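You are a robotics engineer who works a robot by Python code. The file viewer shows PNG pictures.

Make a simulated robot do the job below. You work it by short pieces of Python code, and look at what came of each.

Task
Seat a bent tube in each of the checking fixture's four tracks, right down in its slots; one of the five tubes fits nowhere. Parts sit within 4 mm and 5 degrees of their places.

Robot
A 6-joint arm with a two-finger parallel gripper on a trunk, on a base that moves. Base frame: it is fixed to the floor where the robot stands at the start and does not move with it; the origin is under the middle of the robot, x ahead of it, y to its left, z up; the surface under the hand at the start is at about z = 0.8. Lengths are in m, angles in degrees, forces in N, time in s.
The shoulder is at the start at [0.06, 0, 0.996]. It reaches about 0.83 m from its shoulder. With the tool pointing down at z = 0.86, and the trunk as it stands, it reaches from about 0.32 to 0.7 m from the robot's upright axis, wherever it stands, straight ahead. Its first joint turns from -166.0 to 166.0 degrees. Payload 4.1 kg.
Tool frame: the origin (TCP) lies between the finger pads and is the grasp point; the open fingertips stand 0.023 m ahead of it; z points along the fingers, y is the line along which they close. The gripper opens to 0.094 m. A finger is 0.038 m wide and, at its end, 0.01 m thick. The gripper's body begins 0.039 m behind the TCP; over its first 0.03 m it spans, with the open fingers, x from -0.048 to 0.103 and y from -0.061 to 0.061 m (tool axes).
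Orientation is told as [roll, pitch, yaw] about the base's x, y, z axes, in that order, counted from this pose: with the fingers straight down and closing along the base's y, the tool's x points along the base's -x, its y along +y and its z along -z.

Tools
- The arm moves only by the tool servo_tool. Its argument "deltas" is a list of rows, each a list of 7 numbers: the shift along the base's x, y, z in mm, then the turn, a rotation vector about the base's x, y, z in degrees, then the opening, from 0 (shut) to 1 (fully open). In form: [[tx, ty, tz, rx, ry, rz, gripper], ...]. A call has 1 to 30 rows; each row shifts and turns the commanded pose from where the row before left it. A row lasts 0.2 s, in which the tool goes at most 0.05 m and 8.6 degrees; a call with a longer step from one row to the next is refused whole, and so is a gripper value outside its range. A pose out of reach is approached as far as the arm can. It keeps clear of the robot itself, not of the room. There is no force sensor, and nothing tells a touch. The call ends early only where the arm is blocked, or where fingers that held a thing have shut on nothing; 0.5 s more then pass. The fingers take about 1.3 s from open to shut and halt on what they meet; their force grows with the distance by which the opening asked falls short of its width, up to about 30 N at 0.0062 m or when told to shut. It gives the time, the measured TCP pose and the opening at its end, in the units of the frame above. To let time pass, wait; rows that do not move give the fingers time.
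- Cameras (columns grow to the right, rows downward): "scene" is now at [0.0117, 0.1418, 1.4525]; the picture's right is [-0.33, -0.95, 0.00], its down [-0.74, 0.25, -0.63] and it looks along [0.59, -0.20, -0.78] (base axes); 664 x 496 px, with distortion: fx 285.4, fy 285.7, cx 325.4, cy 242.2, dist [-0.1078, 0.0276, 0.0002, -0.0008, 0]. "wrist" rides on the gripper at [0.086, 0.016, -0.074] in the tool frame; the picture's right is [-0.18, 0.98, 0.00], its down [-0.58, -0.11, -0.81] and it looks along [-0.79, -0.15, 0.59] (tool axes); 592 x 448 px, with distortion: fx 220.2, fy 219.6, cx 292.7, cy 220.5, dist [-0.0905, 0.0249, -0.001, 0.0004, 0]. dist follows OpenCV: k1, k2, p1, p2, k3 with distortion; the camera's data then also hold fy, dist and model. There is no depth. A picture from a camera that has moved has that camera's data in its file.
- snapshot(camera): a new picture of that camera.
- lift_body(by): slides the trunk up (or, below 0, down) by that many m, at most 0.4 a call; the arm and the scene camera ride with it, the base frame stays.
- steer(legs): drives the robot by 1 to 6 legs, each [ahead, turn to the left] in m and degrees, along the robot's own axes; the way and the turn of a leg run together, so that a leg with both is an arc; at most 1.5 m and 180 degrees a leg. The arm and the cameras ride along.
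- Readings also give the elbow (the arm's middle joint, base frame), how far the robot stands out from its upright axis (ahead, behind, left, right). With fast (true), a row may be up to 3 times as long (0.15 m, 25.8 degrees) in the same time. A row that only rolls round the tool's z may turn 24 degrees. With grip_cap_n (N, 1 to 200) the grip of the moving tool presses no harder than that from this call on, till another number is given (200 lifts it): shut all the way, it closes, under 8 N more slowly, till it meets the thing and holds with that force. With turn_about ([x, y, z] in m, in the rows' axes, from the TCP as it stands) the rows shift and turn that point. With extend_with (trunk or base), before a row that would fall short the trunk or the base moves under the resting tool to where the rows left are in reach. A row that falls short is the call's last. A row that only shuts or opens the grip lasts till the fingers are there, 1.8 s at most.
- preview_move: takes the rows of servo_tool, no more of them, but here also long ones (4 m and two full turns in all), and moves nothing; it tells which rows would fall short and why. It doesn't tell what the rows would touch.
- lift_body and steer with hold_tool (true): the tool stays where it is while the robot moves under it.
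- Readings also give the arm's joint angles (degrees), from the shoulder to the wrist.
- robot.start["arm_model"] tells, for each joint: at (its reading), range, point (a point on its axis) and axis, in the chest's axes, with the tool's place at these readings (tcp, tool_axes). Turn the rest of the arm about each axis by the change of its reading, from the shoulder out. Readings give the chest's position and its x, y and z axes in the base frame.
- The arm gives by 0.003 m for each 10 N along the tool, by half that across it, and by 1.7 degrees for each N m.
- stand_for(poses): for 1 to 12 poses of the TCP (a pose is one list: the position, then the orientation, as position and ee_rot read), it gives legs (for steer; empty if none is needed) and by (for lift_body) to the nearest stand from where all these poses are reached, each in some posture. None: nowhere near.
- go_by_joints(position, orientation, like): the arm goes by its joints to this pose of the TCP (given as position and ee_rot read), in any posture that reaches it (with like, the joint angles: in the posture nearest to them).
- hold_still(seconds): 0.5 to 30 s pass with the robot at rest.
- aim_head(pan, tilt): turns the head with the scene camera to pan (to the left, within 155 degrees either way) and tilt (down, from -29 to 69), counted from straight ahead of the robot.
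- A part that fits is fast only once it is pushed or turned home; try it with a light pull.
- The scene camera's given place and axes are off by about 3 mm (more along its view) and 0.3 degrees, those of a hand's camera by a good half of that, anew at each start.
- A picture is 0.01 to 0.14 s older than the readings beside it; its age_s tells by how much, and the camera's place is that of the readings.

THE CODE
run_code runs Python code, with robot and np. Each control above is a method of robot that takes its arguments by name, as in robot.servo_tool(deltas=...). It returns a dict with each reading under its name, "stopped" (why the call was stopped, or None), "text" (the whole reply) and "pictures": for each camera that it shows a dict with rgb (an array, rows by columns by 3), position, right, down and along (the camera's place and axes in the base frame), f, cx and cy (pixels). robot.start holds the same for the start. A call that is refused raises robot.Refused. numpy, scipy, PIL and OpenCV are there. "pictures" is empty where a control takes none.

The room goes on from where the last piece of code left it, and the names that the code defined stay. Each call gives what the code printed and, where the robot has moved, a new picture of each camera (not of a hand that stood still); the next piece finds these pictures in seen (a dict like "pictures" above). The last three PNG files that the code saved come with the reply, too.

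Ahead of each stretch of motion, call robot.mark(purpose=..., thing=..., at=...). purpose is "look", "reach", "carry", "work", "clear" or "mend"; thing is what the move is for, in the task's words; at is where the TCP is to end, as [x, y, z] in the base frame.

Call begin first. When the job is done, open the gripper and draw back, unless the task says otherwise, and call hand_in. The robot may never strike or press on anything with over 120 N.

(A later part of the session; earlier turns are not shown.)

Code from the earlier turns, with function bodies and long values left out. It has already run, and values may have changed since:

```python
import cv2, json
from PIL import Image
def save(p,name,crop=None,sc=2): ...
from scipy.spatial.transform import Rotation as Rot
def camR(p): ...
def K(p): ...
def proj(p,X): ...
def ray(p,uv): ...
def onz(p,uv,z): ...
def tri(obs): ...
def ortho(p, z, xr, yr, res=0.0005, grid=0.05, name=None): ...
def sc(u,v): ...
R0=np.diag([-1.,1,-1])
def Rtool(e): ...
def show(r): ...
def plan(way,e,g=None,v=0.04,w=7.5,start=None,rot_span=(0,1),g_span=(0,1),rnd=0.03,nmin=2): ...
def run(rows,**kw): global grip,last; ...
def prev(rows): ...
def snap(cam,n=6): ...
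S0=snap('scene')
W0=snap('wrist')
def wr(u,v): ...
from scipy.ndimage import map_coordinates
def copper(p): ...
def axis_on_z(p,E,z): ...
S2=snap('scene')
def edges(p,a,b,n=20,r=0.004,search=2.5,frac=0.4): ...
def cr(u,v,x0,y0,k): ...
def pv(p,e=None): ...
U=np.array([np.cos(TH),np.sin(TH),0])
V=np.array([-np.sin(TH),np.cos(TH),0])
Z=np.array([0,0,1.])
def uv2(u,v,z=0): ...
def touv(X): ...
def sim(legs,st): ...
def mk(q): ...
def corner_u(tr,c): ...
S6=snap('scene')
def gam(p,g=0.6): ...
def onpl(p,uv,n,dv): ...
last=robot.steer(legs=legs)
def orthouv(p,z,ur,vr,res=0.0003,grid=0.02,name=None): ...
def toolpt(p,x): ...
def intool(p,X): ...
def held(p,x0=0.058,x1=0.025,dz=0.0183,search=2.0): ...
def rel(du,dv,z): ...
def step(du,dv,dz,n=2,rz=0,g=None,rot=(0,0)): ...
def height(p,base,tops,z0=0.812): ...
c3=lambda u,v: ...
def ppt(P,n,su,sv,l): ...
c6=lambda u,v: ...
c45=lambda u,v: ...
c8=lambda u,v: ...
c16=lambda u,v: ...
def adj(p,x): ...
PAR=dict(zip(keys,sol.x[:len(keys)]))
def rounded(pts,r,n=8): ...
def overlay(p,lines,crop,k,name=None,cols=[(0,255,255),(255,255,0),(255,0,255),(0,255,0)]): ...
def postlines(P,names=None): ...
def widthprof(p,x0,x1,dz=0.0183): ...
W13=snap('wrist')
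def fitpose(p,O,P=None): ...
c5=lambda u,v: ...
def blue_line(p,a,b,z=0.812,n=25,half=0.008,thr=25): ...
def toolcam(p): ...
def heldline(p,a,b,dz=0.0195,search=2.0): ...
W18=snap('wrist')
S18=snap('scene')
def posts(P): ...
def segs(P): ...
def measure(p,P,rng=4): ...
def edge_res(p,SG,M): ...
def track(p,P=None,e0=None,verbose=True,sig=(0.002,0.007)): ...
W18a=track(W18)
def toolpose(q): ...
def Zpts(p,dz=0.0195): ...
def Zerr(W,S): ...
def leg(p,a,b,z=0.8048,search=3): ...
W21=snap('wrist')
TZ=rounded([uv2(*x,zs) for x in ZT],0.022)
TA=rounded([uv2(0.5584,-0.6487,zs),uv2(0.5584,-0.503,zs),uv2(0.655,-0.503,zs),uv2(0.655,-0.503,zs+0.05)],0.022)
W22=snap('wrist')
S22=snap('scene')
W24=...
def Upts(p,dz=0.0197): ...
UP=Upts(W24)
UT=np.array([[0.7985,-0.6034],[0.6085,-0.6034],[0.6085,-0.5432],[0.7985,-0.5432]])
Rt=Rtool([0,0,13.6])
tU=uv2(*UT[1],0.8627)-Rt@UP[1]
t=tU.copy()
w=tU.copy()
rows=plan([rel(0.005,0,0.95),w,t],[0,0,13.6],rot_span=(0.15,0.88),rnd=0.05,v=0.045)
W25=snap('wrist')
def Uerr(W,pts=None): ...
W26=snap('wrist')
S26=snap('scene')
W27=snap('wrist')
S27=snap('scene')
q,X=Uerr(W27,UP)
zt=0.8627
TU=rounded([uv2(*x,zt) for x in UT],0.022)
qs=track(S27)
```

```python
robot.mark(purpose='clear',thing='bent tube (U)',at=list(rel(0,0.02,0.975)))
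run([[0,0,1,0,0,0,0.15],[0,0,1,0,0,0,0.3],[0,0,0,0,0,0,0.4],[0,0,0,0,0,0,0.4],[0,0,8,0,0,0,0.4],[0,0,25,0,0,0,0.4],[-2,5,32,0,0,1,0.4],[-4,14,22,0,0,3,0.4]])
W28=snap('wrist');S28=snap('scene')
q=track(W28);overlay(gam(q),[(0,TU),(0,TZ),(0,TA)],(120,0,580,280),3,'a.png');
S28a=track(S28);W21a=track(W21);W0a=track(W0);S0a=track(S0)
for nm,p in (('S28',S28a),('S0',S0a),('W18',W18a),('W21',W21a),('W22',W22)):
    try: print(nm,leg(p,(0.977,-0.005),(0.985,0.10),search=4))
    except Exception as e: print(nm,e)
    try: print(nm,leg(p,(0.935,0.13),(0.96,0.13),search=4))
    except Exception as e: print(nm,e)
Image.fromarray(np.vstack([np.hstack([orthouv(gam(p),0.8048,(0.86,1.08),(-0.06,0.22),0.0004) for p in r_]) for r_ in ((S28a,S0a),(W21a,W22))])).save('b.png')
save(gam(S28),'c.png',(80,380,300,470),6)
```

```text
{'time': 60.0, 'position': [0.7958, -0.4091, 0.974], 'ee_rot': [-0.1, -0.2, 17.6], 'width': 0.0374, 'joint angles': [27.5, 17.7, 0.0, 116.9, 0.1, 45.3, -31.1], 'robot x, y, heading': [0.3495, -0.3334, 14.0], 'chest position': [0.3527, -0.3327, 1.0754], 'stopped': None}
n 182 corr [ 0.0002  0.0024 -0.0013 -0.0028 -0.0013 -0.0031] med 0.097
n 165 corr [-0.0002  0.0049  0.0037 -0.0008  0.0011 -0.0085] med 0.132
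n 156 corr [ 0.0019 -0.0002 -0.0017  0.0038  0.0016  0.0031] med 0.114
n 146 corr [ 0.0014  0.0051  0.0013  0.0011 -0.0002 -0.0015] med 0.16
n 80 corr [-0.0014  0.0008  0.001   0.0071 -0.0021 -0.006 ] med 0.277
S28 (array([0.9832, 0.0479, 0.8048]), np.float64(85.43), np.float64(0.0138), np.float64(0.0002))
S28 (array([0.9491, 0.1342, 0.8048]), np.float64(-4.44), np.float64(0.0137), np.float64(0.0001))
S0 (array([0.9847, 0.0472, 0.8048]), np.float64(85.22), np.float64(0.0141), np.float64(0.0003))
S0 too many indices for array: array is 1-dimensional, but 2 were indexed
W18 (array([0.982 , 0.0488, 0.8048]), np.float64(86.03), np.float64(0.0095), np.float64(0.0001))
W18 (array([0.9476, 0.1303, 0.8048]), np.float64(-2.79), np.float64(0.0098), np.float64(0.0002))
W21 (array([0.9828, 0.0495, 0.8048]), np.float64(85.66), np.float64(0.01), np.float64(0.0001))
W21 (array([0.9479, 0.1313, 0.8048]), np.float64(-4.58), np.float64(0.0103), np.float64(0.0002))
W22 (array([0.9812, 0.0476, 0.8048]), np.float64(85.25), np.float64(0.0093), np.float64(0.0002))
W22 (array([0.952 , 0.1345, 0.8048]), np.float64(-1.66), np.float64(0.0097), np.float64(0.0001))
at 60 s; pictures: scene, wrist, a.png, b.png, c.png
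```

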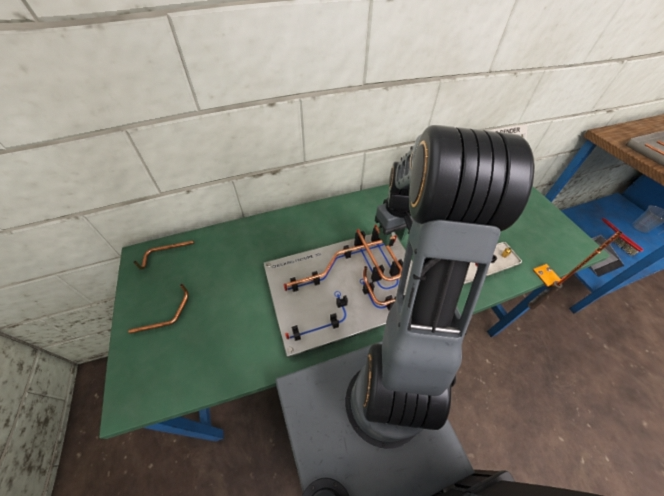

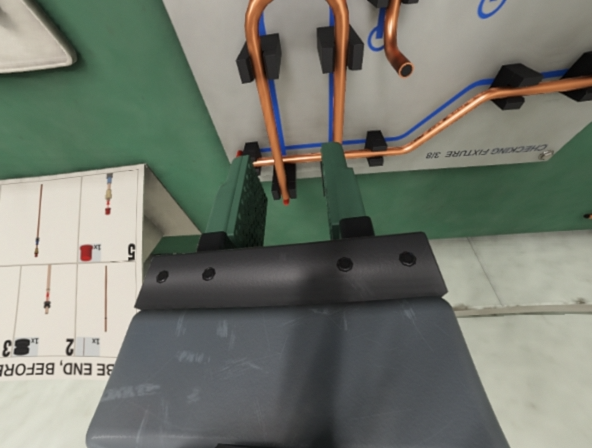

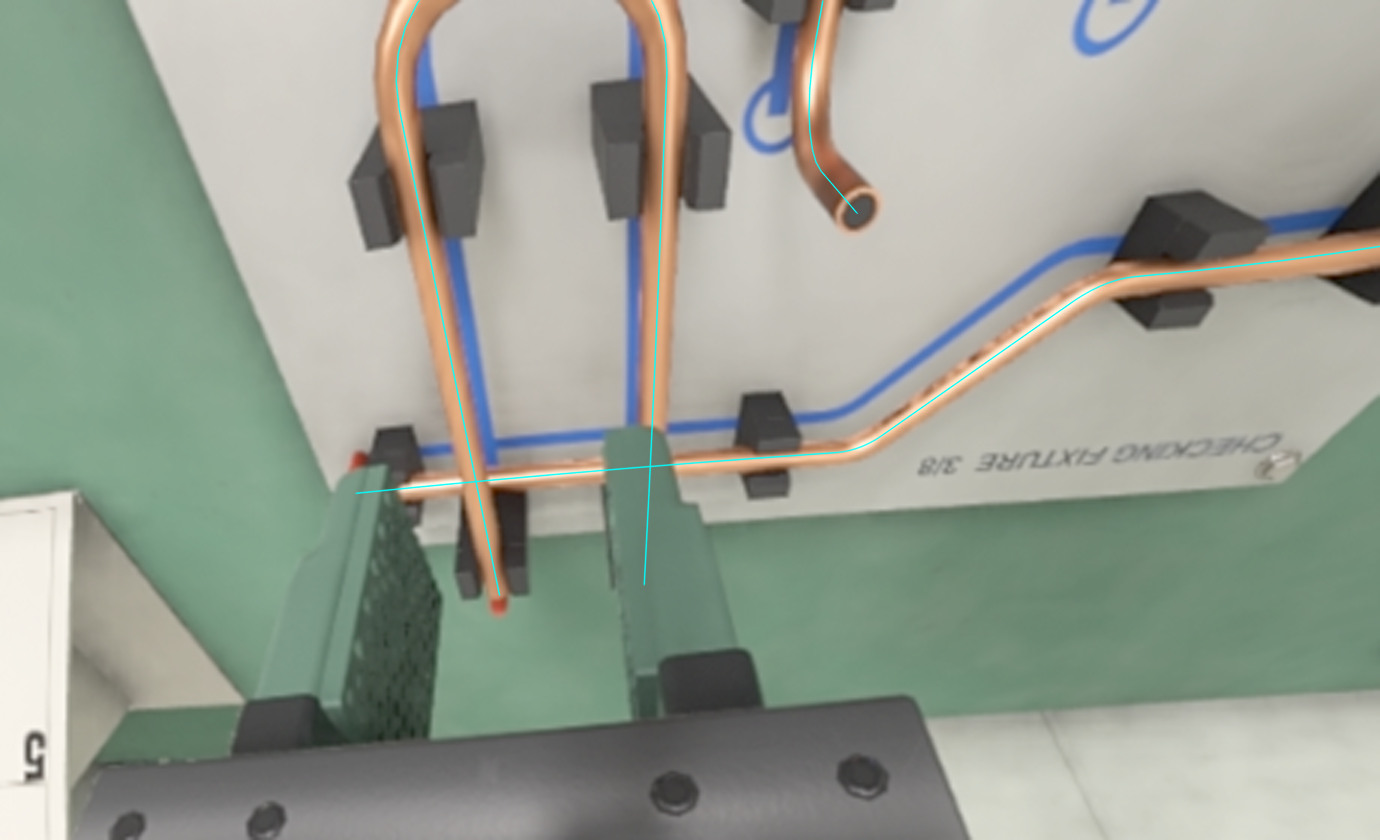

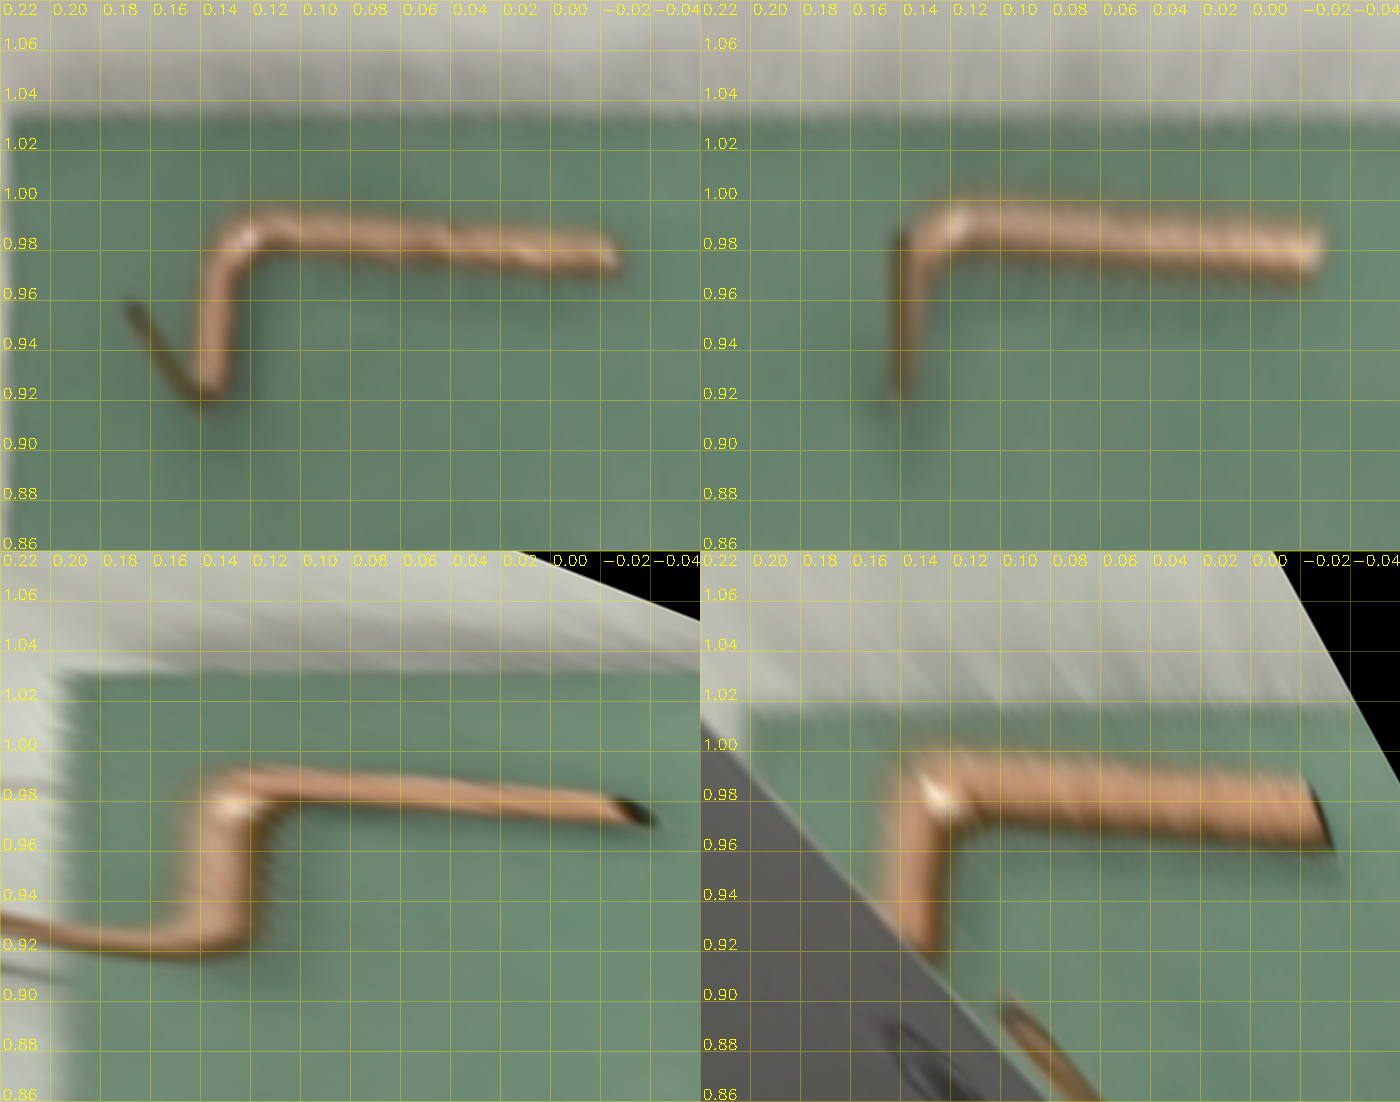

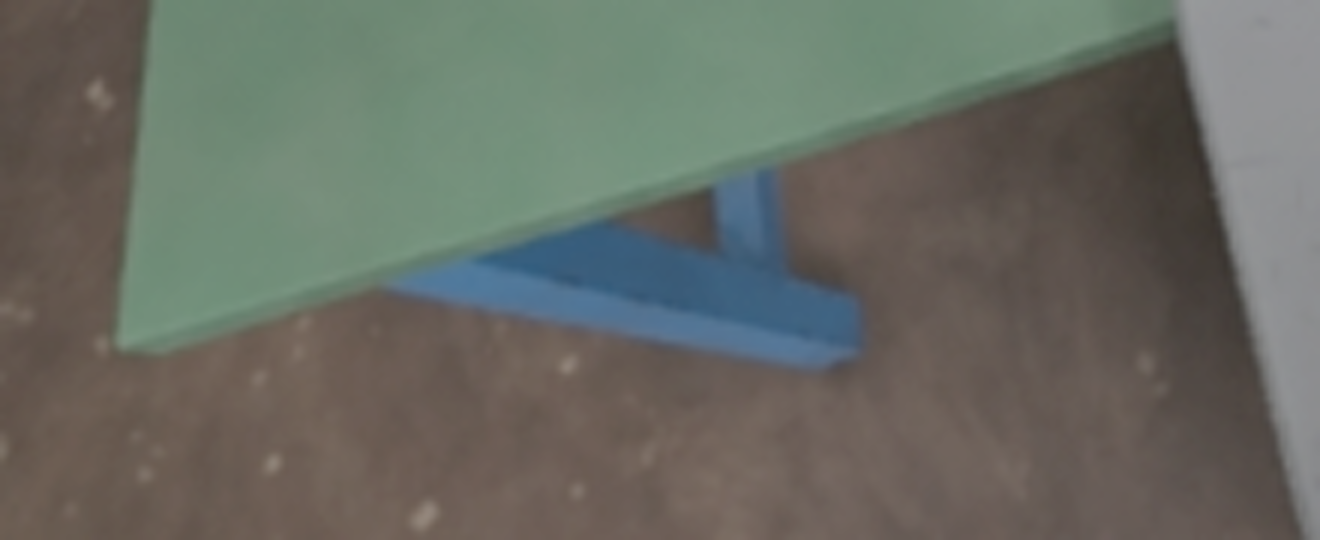

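```python
def wallview(p,u,vr=(-0.5,0.3),zr=(0.78,1.25),res=0.001):
    vs=np.arange(vr[1],vr[0],-res);zz=np.arange(zr[1],zr[0],-res);Vv,Zz=np.meshgrid(vs,zz)
    X=u*U+Vv.reshape(-1,1)*V+Zz.reshape(-1,1)*Z;uv=proj(p,X).astype(np.float32)
    return cv2.remap(p['rgb'],uv[:,0].reshape(Vv.shape),uv[:,1].reshape(Vv.shape),cv2.INTER_CUBIC)
from scipy.ndimage import gaussian_filter as gf
def hp(im): g=im.astype(float).mean(2);return gf(g,2)-gf(g,10)
for pa,pb,vr,zr in ((S0,S28a,(-0.2,0.25),(0.82,1.2)),(S6,S28a,(-0.4,0.25),(0.82,1.2)),(W21a,S28a,(-0.05,0.25),(0.82,1.15)),(W18a,S28a,(-0.05,0.25),(0.82,1.15)),(track(W13),S28a,(-0.45,-0.25),(0.82,1.1))):
    us=np.arange(1.02,1.09,0.002);cc=[np.corrcoef(hp(wallview(pa,u,vr,zr)).ravel(),hp(wallview(pb,u,vr,zr)).ravel())[0,1] for u in us];print(us[np.argmax(cc)],max(cc))
Image.fromarray(np.vstack([np.hstack([wallview(p,1.05) for p in r_]) for r_ in ((S0,S28a),(W21a,W18a))])).save('a.png')
print('leg',touv(onz(S28a,[cr(860,352,80,380,6),cr(860,298,80,380,6),cr(818,370,80,380,6)],0)))
# gripper body corners in scene pictures
def boxl(p,x0,x1,y,z0,z1):
    return [(0,[toolpt(p,[a,b,z]) for a,b in ((x0,-y),(x1,-y),(x1,y),(x0,y),(x0,-y))]) for z in (z0,z1)]
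ims=[]
for p in (S18,S22,S0,S2):
    c=proj(p,toolpt(p,[0,0,-0.08]))[0].astype(int);ims.append(overlay(gam(p),boxl(p,-0.03,0.03,0.05,-0.055,-0.09),(c[0]-45,c[1]-45,c[0]+45,c[1]+45),7))
Image.fromarray(np.vstack([np.hstack(ims[:2]),np.hstack(ims[2:])])).save('b.png')
save(gam(W18,0.4),'c.png',(380,130,592,400),5)
```

```text
n 277 corr [-0.0008  0.0006 -0.0016 -0.0013 -0.0031 -0.0016] med 0.095
1.074 0.9599070825925488
1.074 0.9527962161291774
1.064 0.035411539562899795
numpy/lib/_function_base_impl.py:3065: RuntimeWarning: invalid value encountered in divide
  c /= stddev[:, None]
numpy/lib/_function_base_impl.py:3066: RuntimeWarning: invalid value encountered in divide
  c /= stddev[None, :]
1.08 0.007848779978904546
1.068 0.3312074128471837
leg [[0.4949 0.1655 0.    ]
 [0.5323 0.1602 0.    ]
 [0.492  0.1986 0.    ]]
at 60 s; pictures: a.png, b.png, c.png
```

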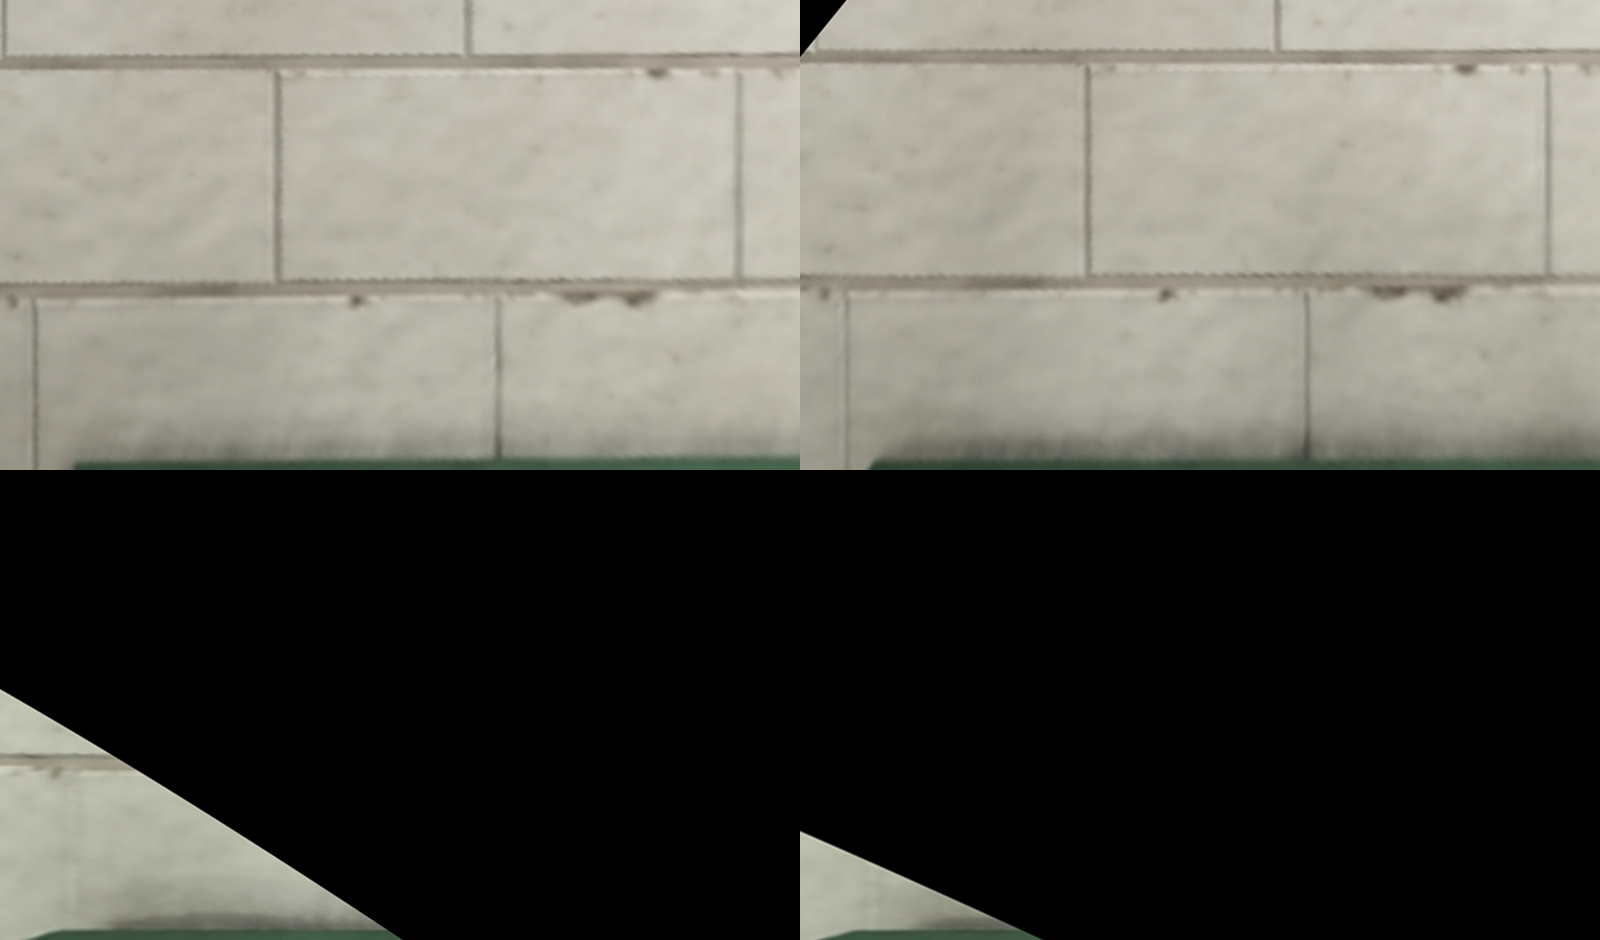

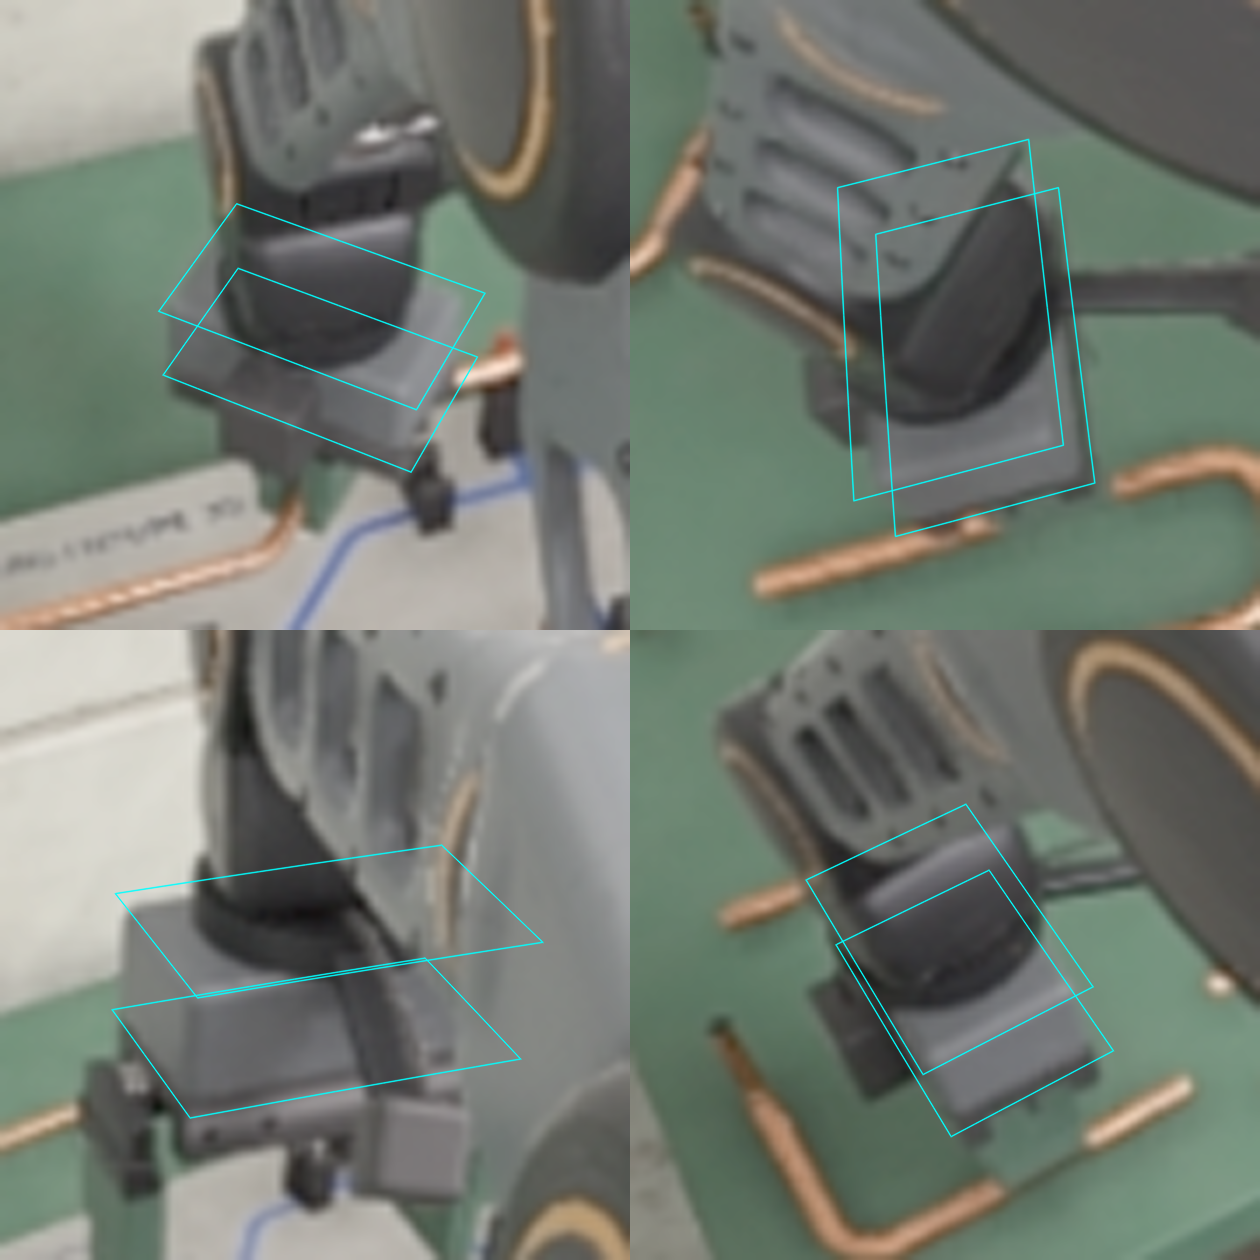

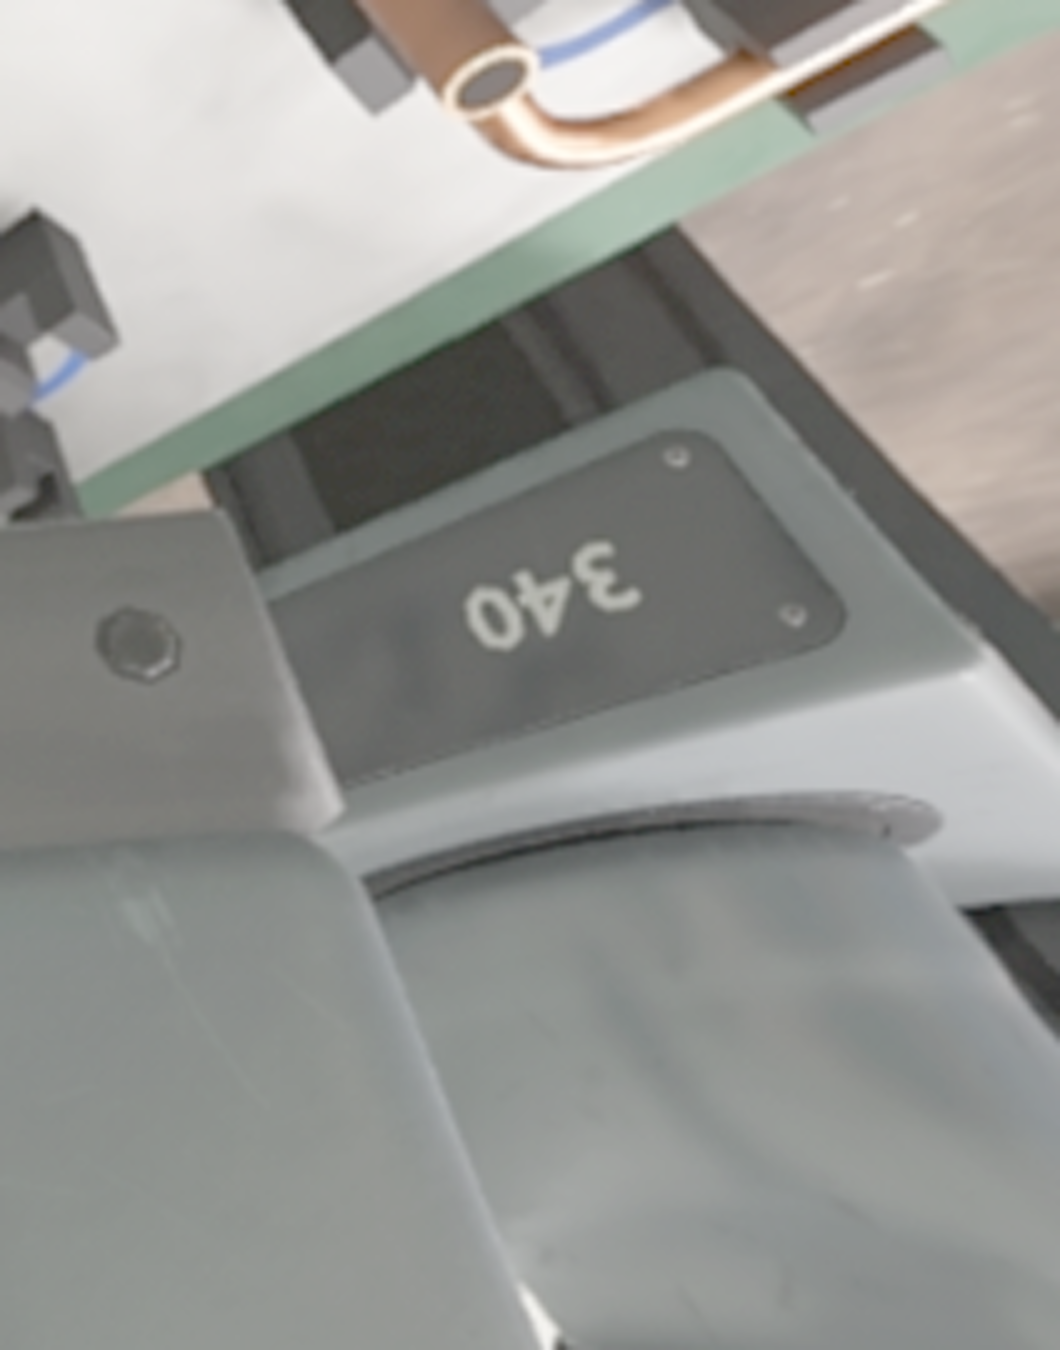

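```python
gC=uv2(0.9815,0.030,0.8228)
robot.mark(purpose='reach',thing='bent tube (far L)',at=list(gC))
last=robot.steer(legs=[[0,69.5],[0.27,0]]);print(last['text'])
sh=np.array(last['chest position'])+0.06*np.array(last['chest axes'][0]);print(touv(sh),np.linalg.norm((gC-sh)[:2]),np.linalg.norm((uv2(0.5583,-0.315)-sh)[:2]))
W29=snap('wrist')
rows=plan([uv2(0.95,0.04,0.94),uv2(0.9795,0.030,0.875)],[0,0,98.9],g=0.35,rnd=0.04);prev(rows)
print(pv(gC,[0,0,98.9]),pv(uv2(0.5583,-0.315,0.855),[0,0,-76.6]))
```

```text
time: 65.0
position: [0.6047, 0.3264, 0.9745]
ee_rot: [0.1, -0.2, 88.1]
width: 0.0374
joint angles: [27.5, 17.7, 0.0, 116.9, 0.2, 45.3, -31.7]
elbow: [0.4576, 0.1051, 1.3591]
trunk travel left (down, up): [-0.506, 0.084]
robot x, y, heading: [0.3813, -0.0645, 84.1]
stands out: [0.465, 0.262, 0.272, 0.268]
chest position: [0.3816, -0.0621, 1.0754]
chest axes: [[0.1027, 0.9947, 0.0005], [-0.9947, 0.1027, 0.0], [-0.0001, -0.0005, 1.0]]
head pan, tilt: [-19.0, 51.2]
[ 0.3766 -0.0922  1.0754] 0.6170785532651276 0.28745703877345297
13 every row is in reach
every row is in reach would fall short: row 1 (row 1: joint 3 at its end (1 is at the shoulder); short by 0.307 m and 98.0 degrees; another posture of the arm reaches the last pose; with extend_with the robot looks for a place from which the rows are in reach)
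at 65 s; pictures: scene, wrist
```

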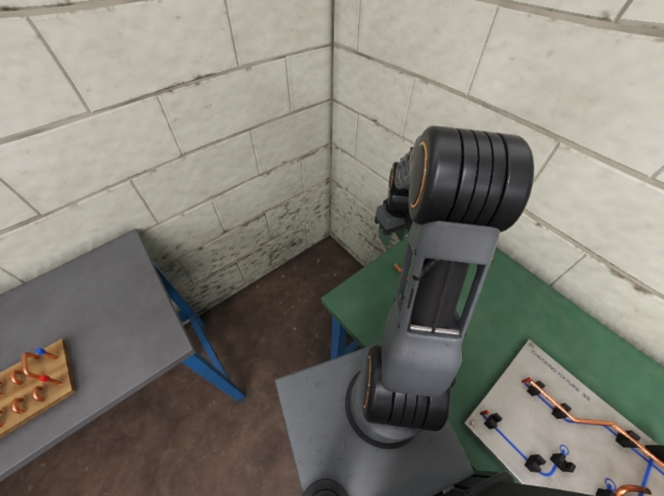

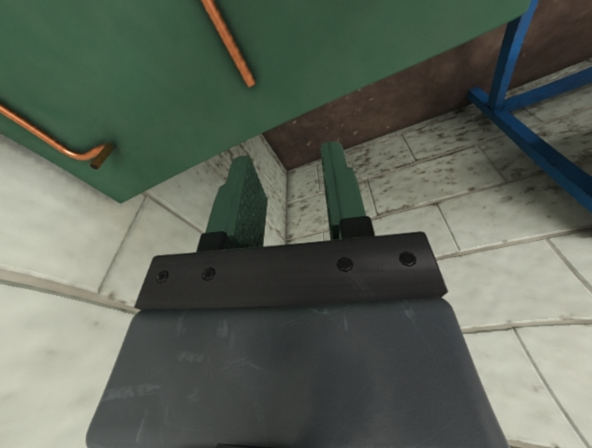

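```python
robot.mark(purpose='look',thing='bent tube (far L) and its track',at=last['position'])
last=robot.aim_head(pan=-92,tilt=52)
S29=snap('scene')
robot.mark(purpose='reach',thing='bent tube (far L)',at=list(gC))
rows=plan([uv2(0.95,0.04,0.94),uv2(0.9795,0.030,0.872)],[0,0,98.9],g=0.35,rnd=0.04)
run(rows)
W30=snap('wrist');print(touv(last['position']))
p=W30;print(leg(p,(0.978,-0.015),(0.987,0.09)),heldline(p,(-0.04,0),(0.04,0),dz=0.067))
orthouv(gam(p),0.8048,(0.86,1.08),(-0.06,0.22),0.00025,name='a.png');
```

```text
{'time': 69.8, 'position': [0.9467, 0.2551, 0.8718], 'ee_rot': [0.0, 0.3, 99.2], 'width': 0.0344, 'joint angles': [59.2, 65.6, 0.0, 51.6, -0.2, 62.9, -74.1], 'robot x, y, heading': [0.3812, -0.0648, 84.1], 'chest position': [0.3817, -0.0619, 1.0754], 'stopped': None}
[0.98   0.0288 0.8718]
(array([0.9794, 0.0375, 0.8048]), np.float64(85.72), np.float64(0.0097), np.float64(0.0001)) (array([0.    , 0.0003, 0.067 ]), array([ 1.    ,  0.0025, -0.    ]), np.float64(0.14), np.float64(9.59))
at 70 s; pictures: scene, wrist, a.png
```

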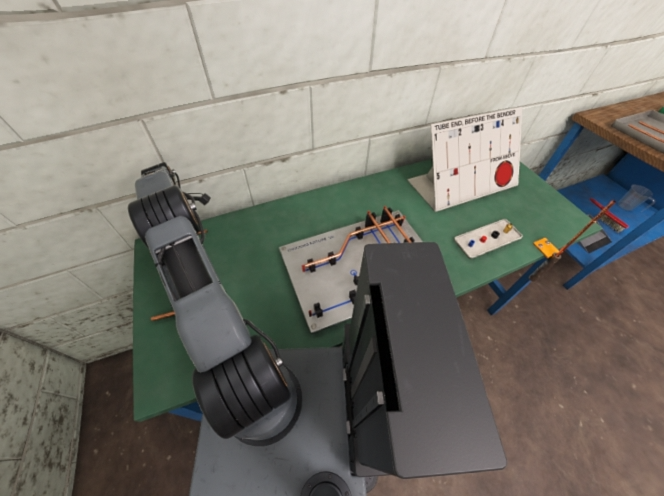

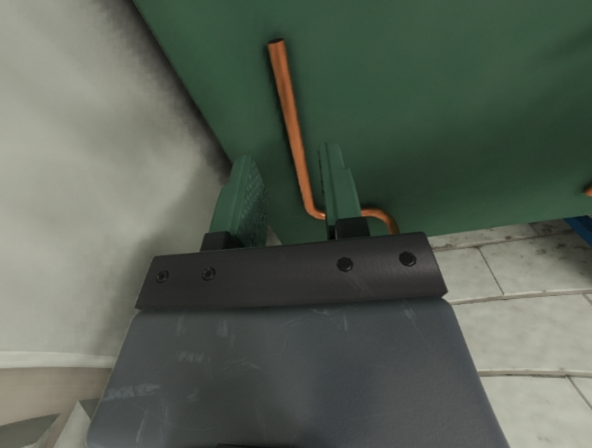

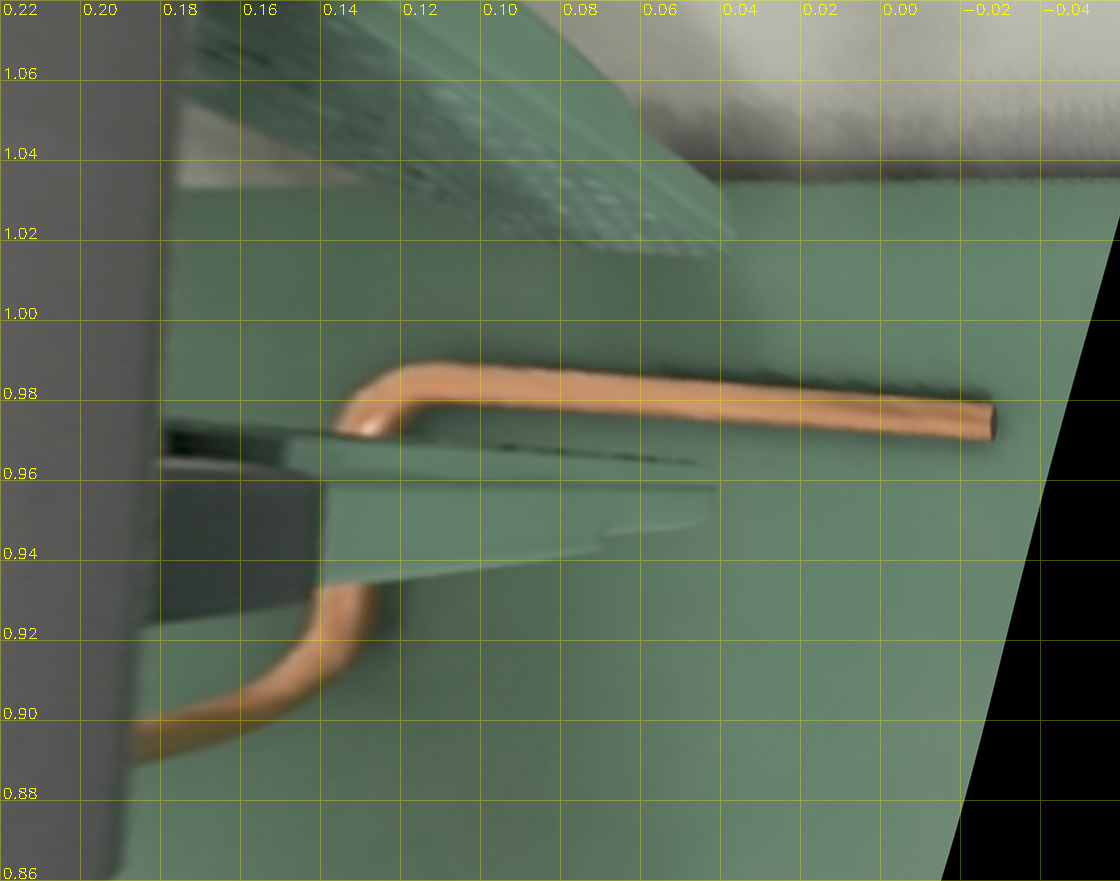

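```python
run(plan([rel(-0.002,0.004,0.8228)],[0,0,99.1],g=0.27,v=0.025))
W31=snap('wrist');h=heldline(W31,(0.0,0),(0.045,0),search=3);print(touv(last['position']),h)
if abs(h[0][1]+0.002)<0.005:
    run([[0,0,0,0,0,0,0]])
    W32=snap('wrist');S32=snap('scene')
    save(np.hstack([gam(q)['rgb'][0:260,200:400] for q in (W31,W32)]),'a.png',None,4)
    w=uv2(0.5583,-0.319,0.945);t=uv2(0.5583,-0.319,0.905)
    rows=plan([rel(-0.005,0,0.93),uv2(0.80,-0.14,0.96),w,t],[0,0,-76.4],rot_span=(0.2,0.93),rnd=0.06,v=0.045,w=8.5);print(len(rows))
    def merge(rows,k=2):
        out=[]
        for i in range(0,len(rows),k):
            r_=rows[i:i+k];out.append([*r_[:,:6].sum(0),r_[-1,6]])
        return np.array(out)
    prev(np.vstack([merge(rows),[0,0,-52,0,0,0,0]]))
```

```text
{'time': 70.9, 'position': [0.9448, 0.2599, 0.8234], 'ee_rot': [-0.2, -0.2, 98.6], 'width': 0.0255, 'joint angles': [58.9, 70.8, 0.0, 50.3, 0.2, 58.6, -73.5], 'robot x, y, heading': [0.3812, -0.0648, 84.1], 'chest position': [0.3819, -0.0618, 1.0754], 'stopped': None}
[0.9793 0.0339 0.8234] (array([ 0.0223, -0.0016,  0.0195]), array([ 1.    , -0.0044,  0.    ]), np.float64(-0.25), np.float64(9.37))
{'time': 71.6, 'position': [0.9448, 0.2599, 0.8233], 'ee_rot': [-0.2, -0.2, 98.6], 'width': 0.0084, 'joint angles': [58.9, 70.9, 0.0, 50.2, 0.2, 58.6, -73.5], 'robot x, y, heading': [0.3812, -0.0648, 84.1], 'chest position': [0.3817, -0.062, 1.0754], 'stopped': None}
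31
17 every row is in reach
at 72 s; pictures: scene, wrist, a.png
```

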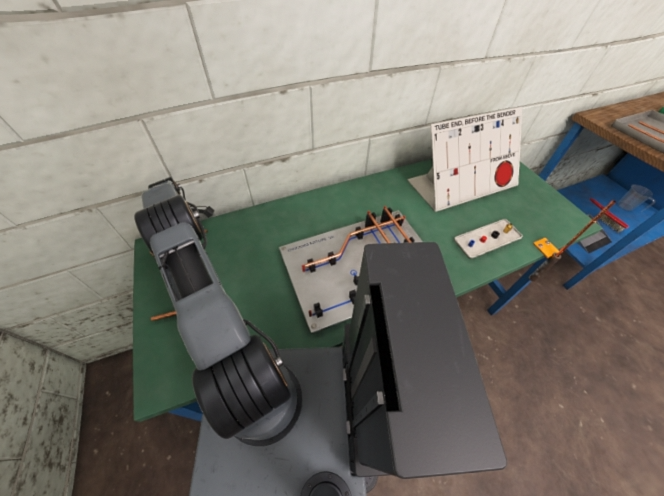

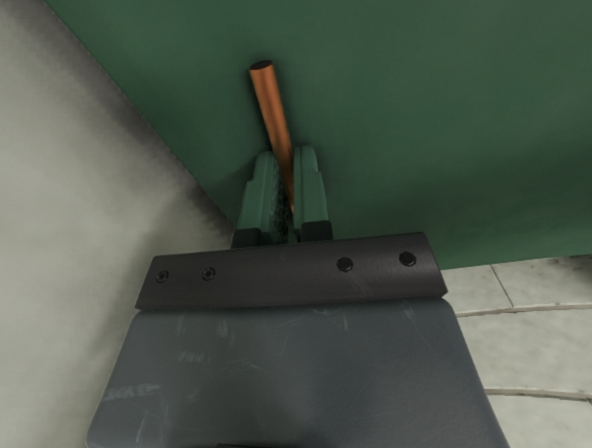

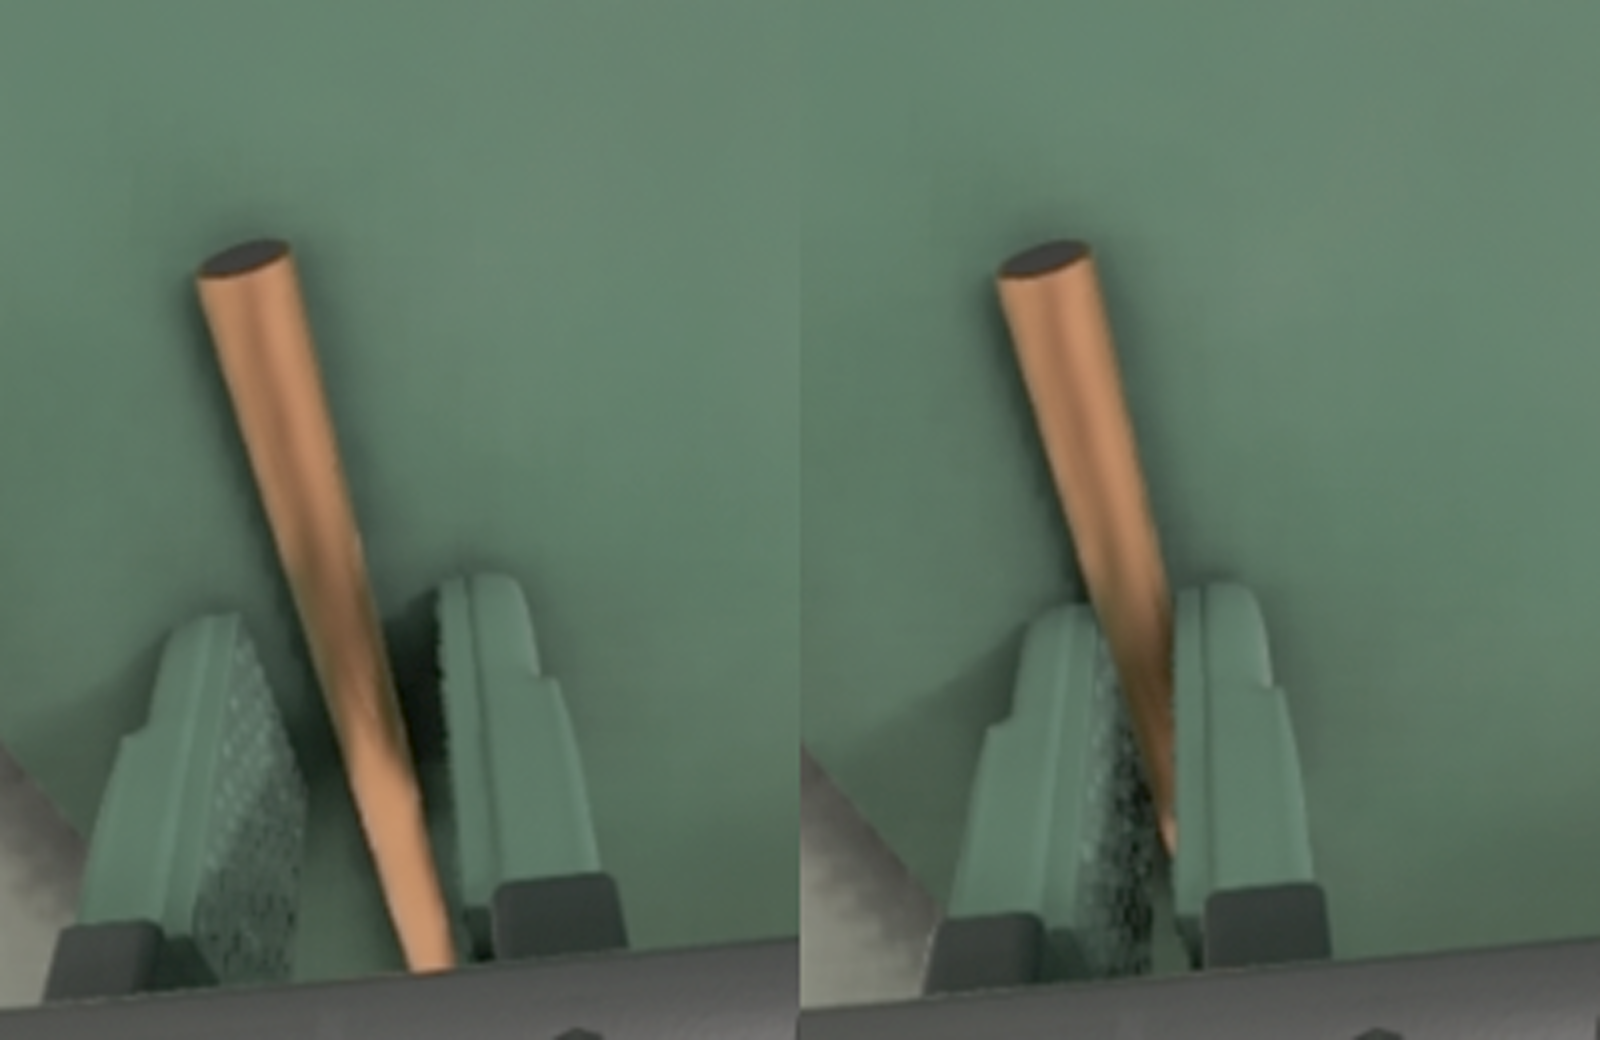

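```python
eC=onz(toolcam(W32),[cr(1044-800,259,200,0,4)],-0.0197)[0]*[1,-1,-1];print(eC,heldline(W32,(0.022,-0.002),(0.052,-0.002),0.0197))
dC=np.array([1,0.003,0]);nC=np.array([-0.003,1,0]);LC=0.1604
CP=np.array([eC,eC-dC*LC,eC-dC*LC+nC*0.079]);CTG=np.array([[0.5583,-0.2572],[0.5583,-0.4176],[0.6373,-0.4176]])
ax=np.array(last['chest axes']);ch=np.array(last['chest position'])
print('column foot',(onz(S32,[(343,348),(352,476)],0.914)-ch)@ax.T)
Rt=Rtool([0,0,-76.4]);tC=uv2(*CTG[0],0.8356)-Rt@CP[0];print(touv(tC),touv(tC+CP@Rt.T),(tC-ch)@ax.T)
w=tC.copy();w[2]=0.945;t=tC.copy();t[2]=0.905
rows=plan([rel(-0.005,0,0.93),uv2(0.80,-0.14,0.955),w,t],[0,0,-76.4],rot_span=(0.18,0.94),rnd=0.06,v=0.045,w=8.5);print(len(rows))
P_=np.array(last['position'])+np.cumsum(rows[:,:3],0)/1000;Y_=last['ee_rot'][2]+np.cumsum(rows[:,5])
pts=np.array([touv(p+np.vstack([CP,[0.103,0.016,-0.06]])@Rtool([0,0,y]).T) for p,y in zip(P_,Y_)])
print('max u',pts[...,0].max(),'min dist to shoulder',np.linalg.norm(pts[...,:2]-touv(sh)[:2],axis=2).min());prev(rows)
assert pts[...,0].max()<1.03 and len(rows)<=30
robot.mark(purpose='carry',thing='bent tube (far L)',at=list(tC))
run(rows)
W33=snap('wrist');S33=snap('scene');print(touv(last['position']))
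def Cerr(W):
    q=track(W);o,R=toolpose(q);X=touv(o+CP@R.T);print('tool',touv(o),Rot.from_matrix(R@R0).as_euler('xyz',degrees=True))
    print('err mm',((X[:,:2]-CTG)*1000).round(1).tolist(),'z',X[:,2]);return q,X
q,X=Cerr(W33)
overlay(gam(q),postlines(PAR,['C1','C2','C3','Z1','Z2'])+[(0,X@np.array([U,V,Z]))],(130,0,592,280),3,'a.png');
```

```text
[ 0.0596 -0.0015  0.0197] (array([ 0.037 , -0.0019,  0.0197]), array([ 1.    ,  0.0018, -0.    ]), np.float64(0.1), np.float64(9.47))
column foot [[-0.1078 -0.1006 -0.1614]
 [-0.1087  0.128  -0.1614]]
[ 0.5601 -0.3168  0.8553] [[ 0.5583 -0.2572  0.8356]
 [ 0.5584 -0.4176  0.8356]
 [ 0.6374 -0.4176  0.8356]] [-0.0914 -0.2472 -0.2201]
30
max u 0.9895428162189644 min dist to shoulder 0.2329134337820362
30 every row is in reach
{'time': 78.0, 'position': [0.6166, -0.1775, 0.9049], 'ee_rot': [0.1, 0.1, -76.1], 'width': 0.0084, 'joint angles': [121.5, 13.8, 0.0, 140.7, 0.3, 25.4, 38.4], 'robot x, y, heading': [0.3812, -0.0648, 84.1], 'chest position': [0.3817, -0.062, 1.0754], 'stopped': None}
[ 0.5587 -0.3156  0.9049]
n 126 corr [ 0.0039  0.0029 -0.0015  0.0007 -0.     -0.0028] med 0.09
tool [ 0.5639 -0.3134  0.9029] [  0.1593   0.0456 -76.1248]
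err mm [[3.6, 3.4], [4.4, 3.4], [4.4, 3.8]] z [0.8833 0.8831 0.8834]
at 78 s; pictures: scene, wrist, a.png
```

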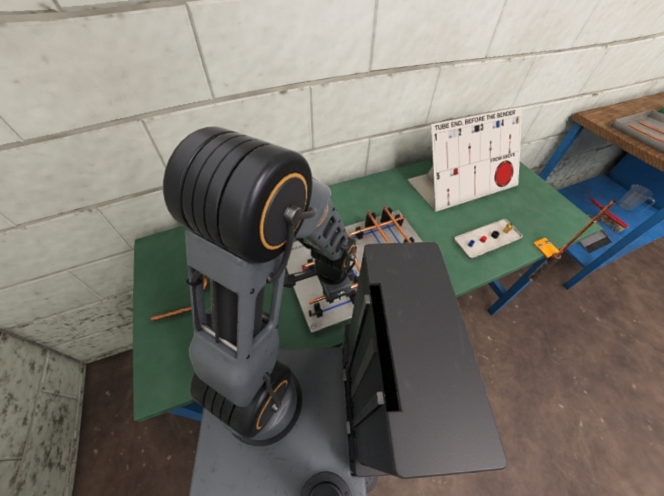

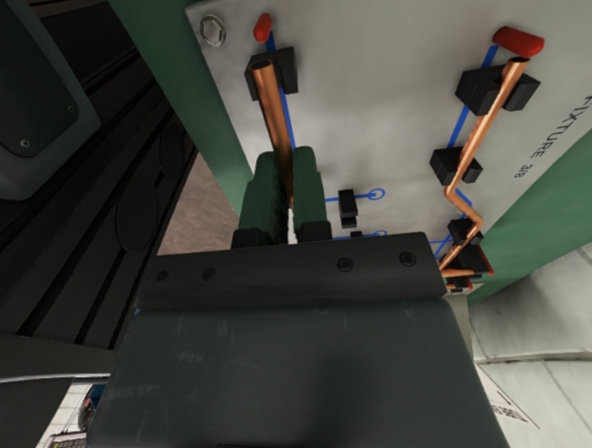

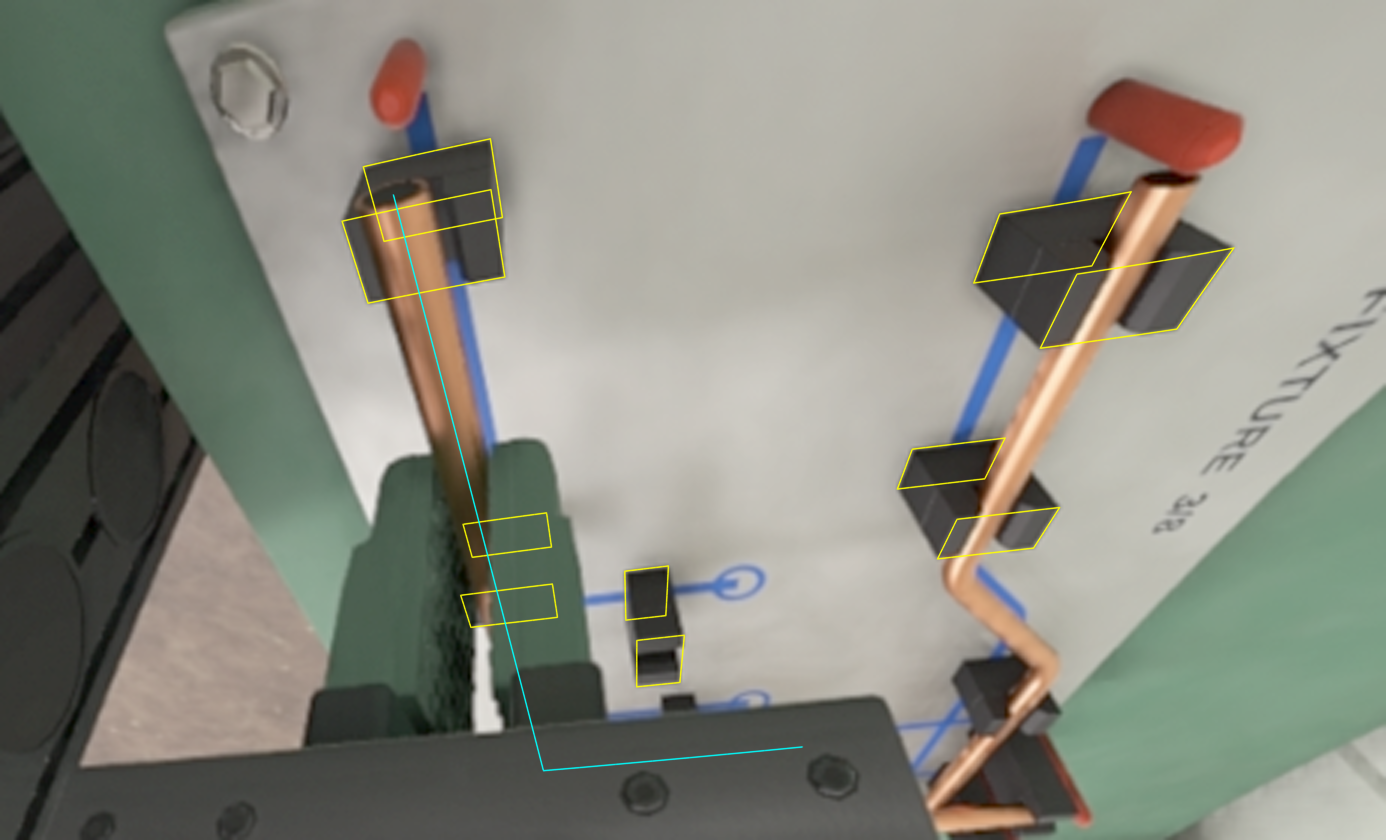

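```python
k3=lambda u,v:cr(u,v,130,0,3)
le=touv(onz(q,[k3(427,93),k3(1094,137)],0.812));print('line ends',le,'Z end',touv(onz(q,[k3(1168,178)],0.8356)))
run(step(-3.0,-2.6,-18,n=2,rz=-0.25)+step(-0.9,-0.9,-11,n=1))
W34=snap('wrist');S34=snap('scene');print(touv(last['position']))
q,X=Cerr(W34)
overlay(gam(q),postlines(PAR,['C1','C3','Z1','Z2'])+[(0,TZ)],(130,0,592,280),3,'a.png');
```

```text
line ends [[ 0.5611 -0.2573  0.812 ]
 [ 0.6991 -0.2872  0.812 ]] Z end [[ 0.6997 -0.288   0.8356]]
{'time': 79.1, 'position': [0.6132, -0.1821, 0.8756], 'ee_rot': [0.1, 0.1, -76.5], 'width': 0.0084, 'joint angles': [122.6, 19.6, 0.0, 140.4, 0.4, 19.9, 37.6], 'robot x, y, heading': [0.3812, -0.0648, 84.1], 'chest position': [0.3816, -0.062, 1.0754], 'stopped': None}
[ 0.5543 -0.3193  0.8756]
n 106 corr [ 0.0033  0.0037 -0.0019 -0.      0.0006 -0.0008] med 0.093
tool [ 0.5599 -0.3169  0.874 ] [  0.0892   0.0429 -76.596 ]
err mm [[0.0, -0.1], [-0.4, -0.1], [-0.4, -0.3]] z [0.8543 0.8542 0.8543]
at 79 s; pictures: scene, wrist, a.png
```

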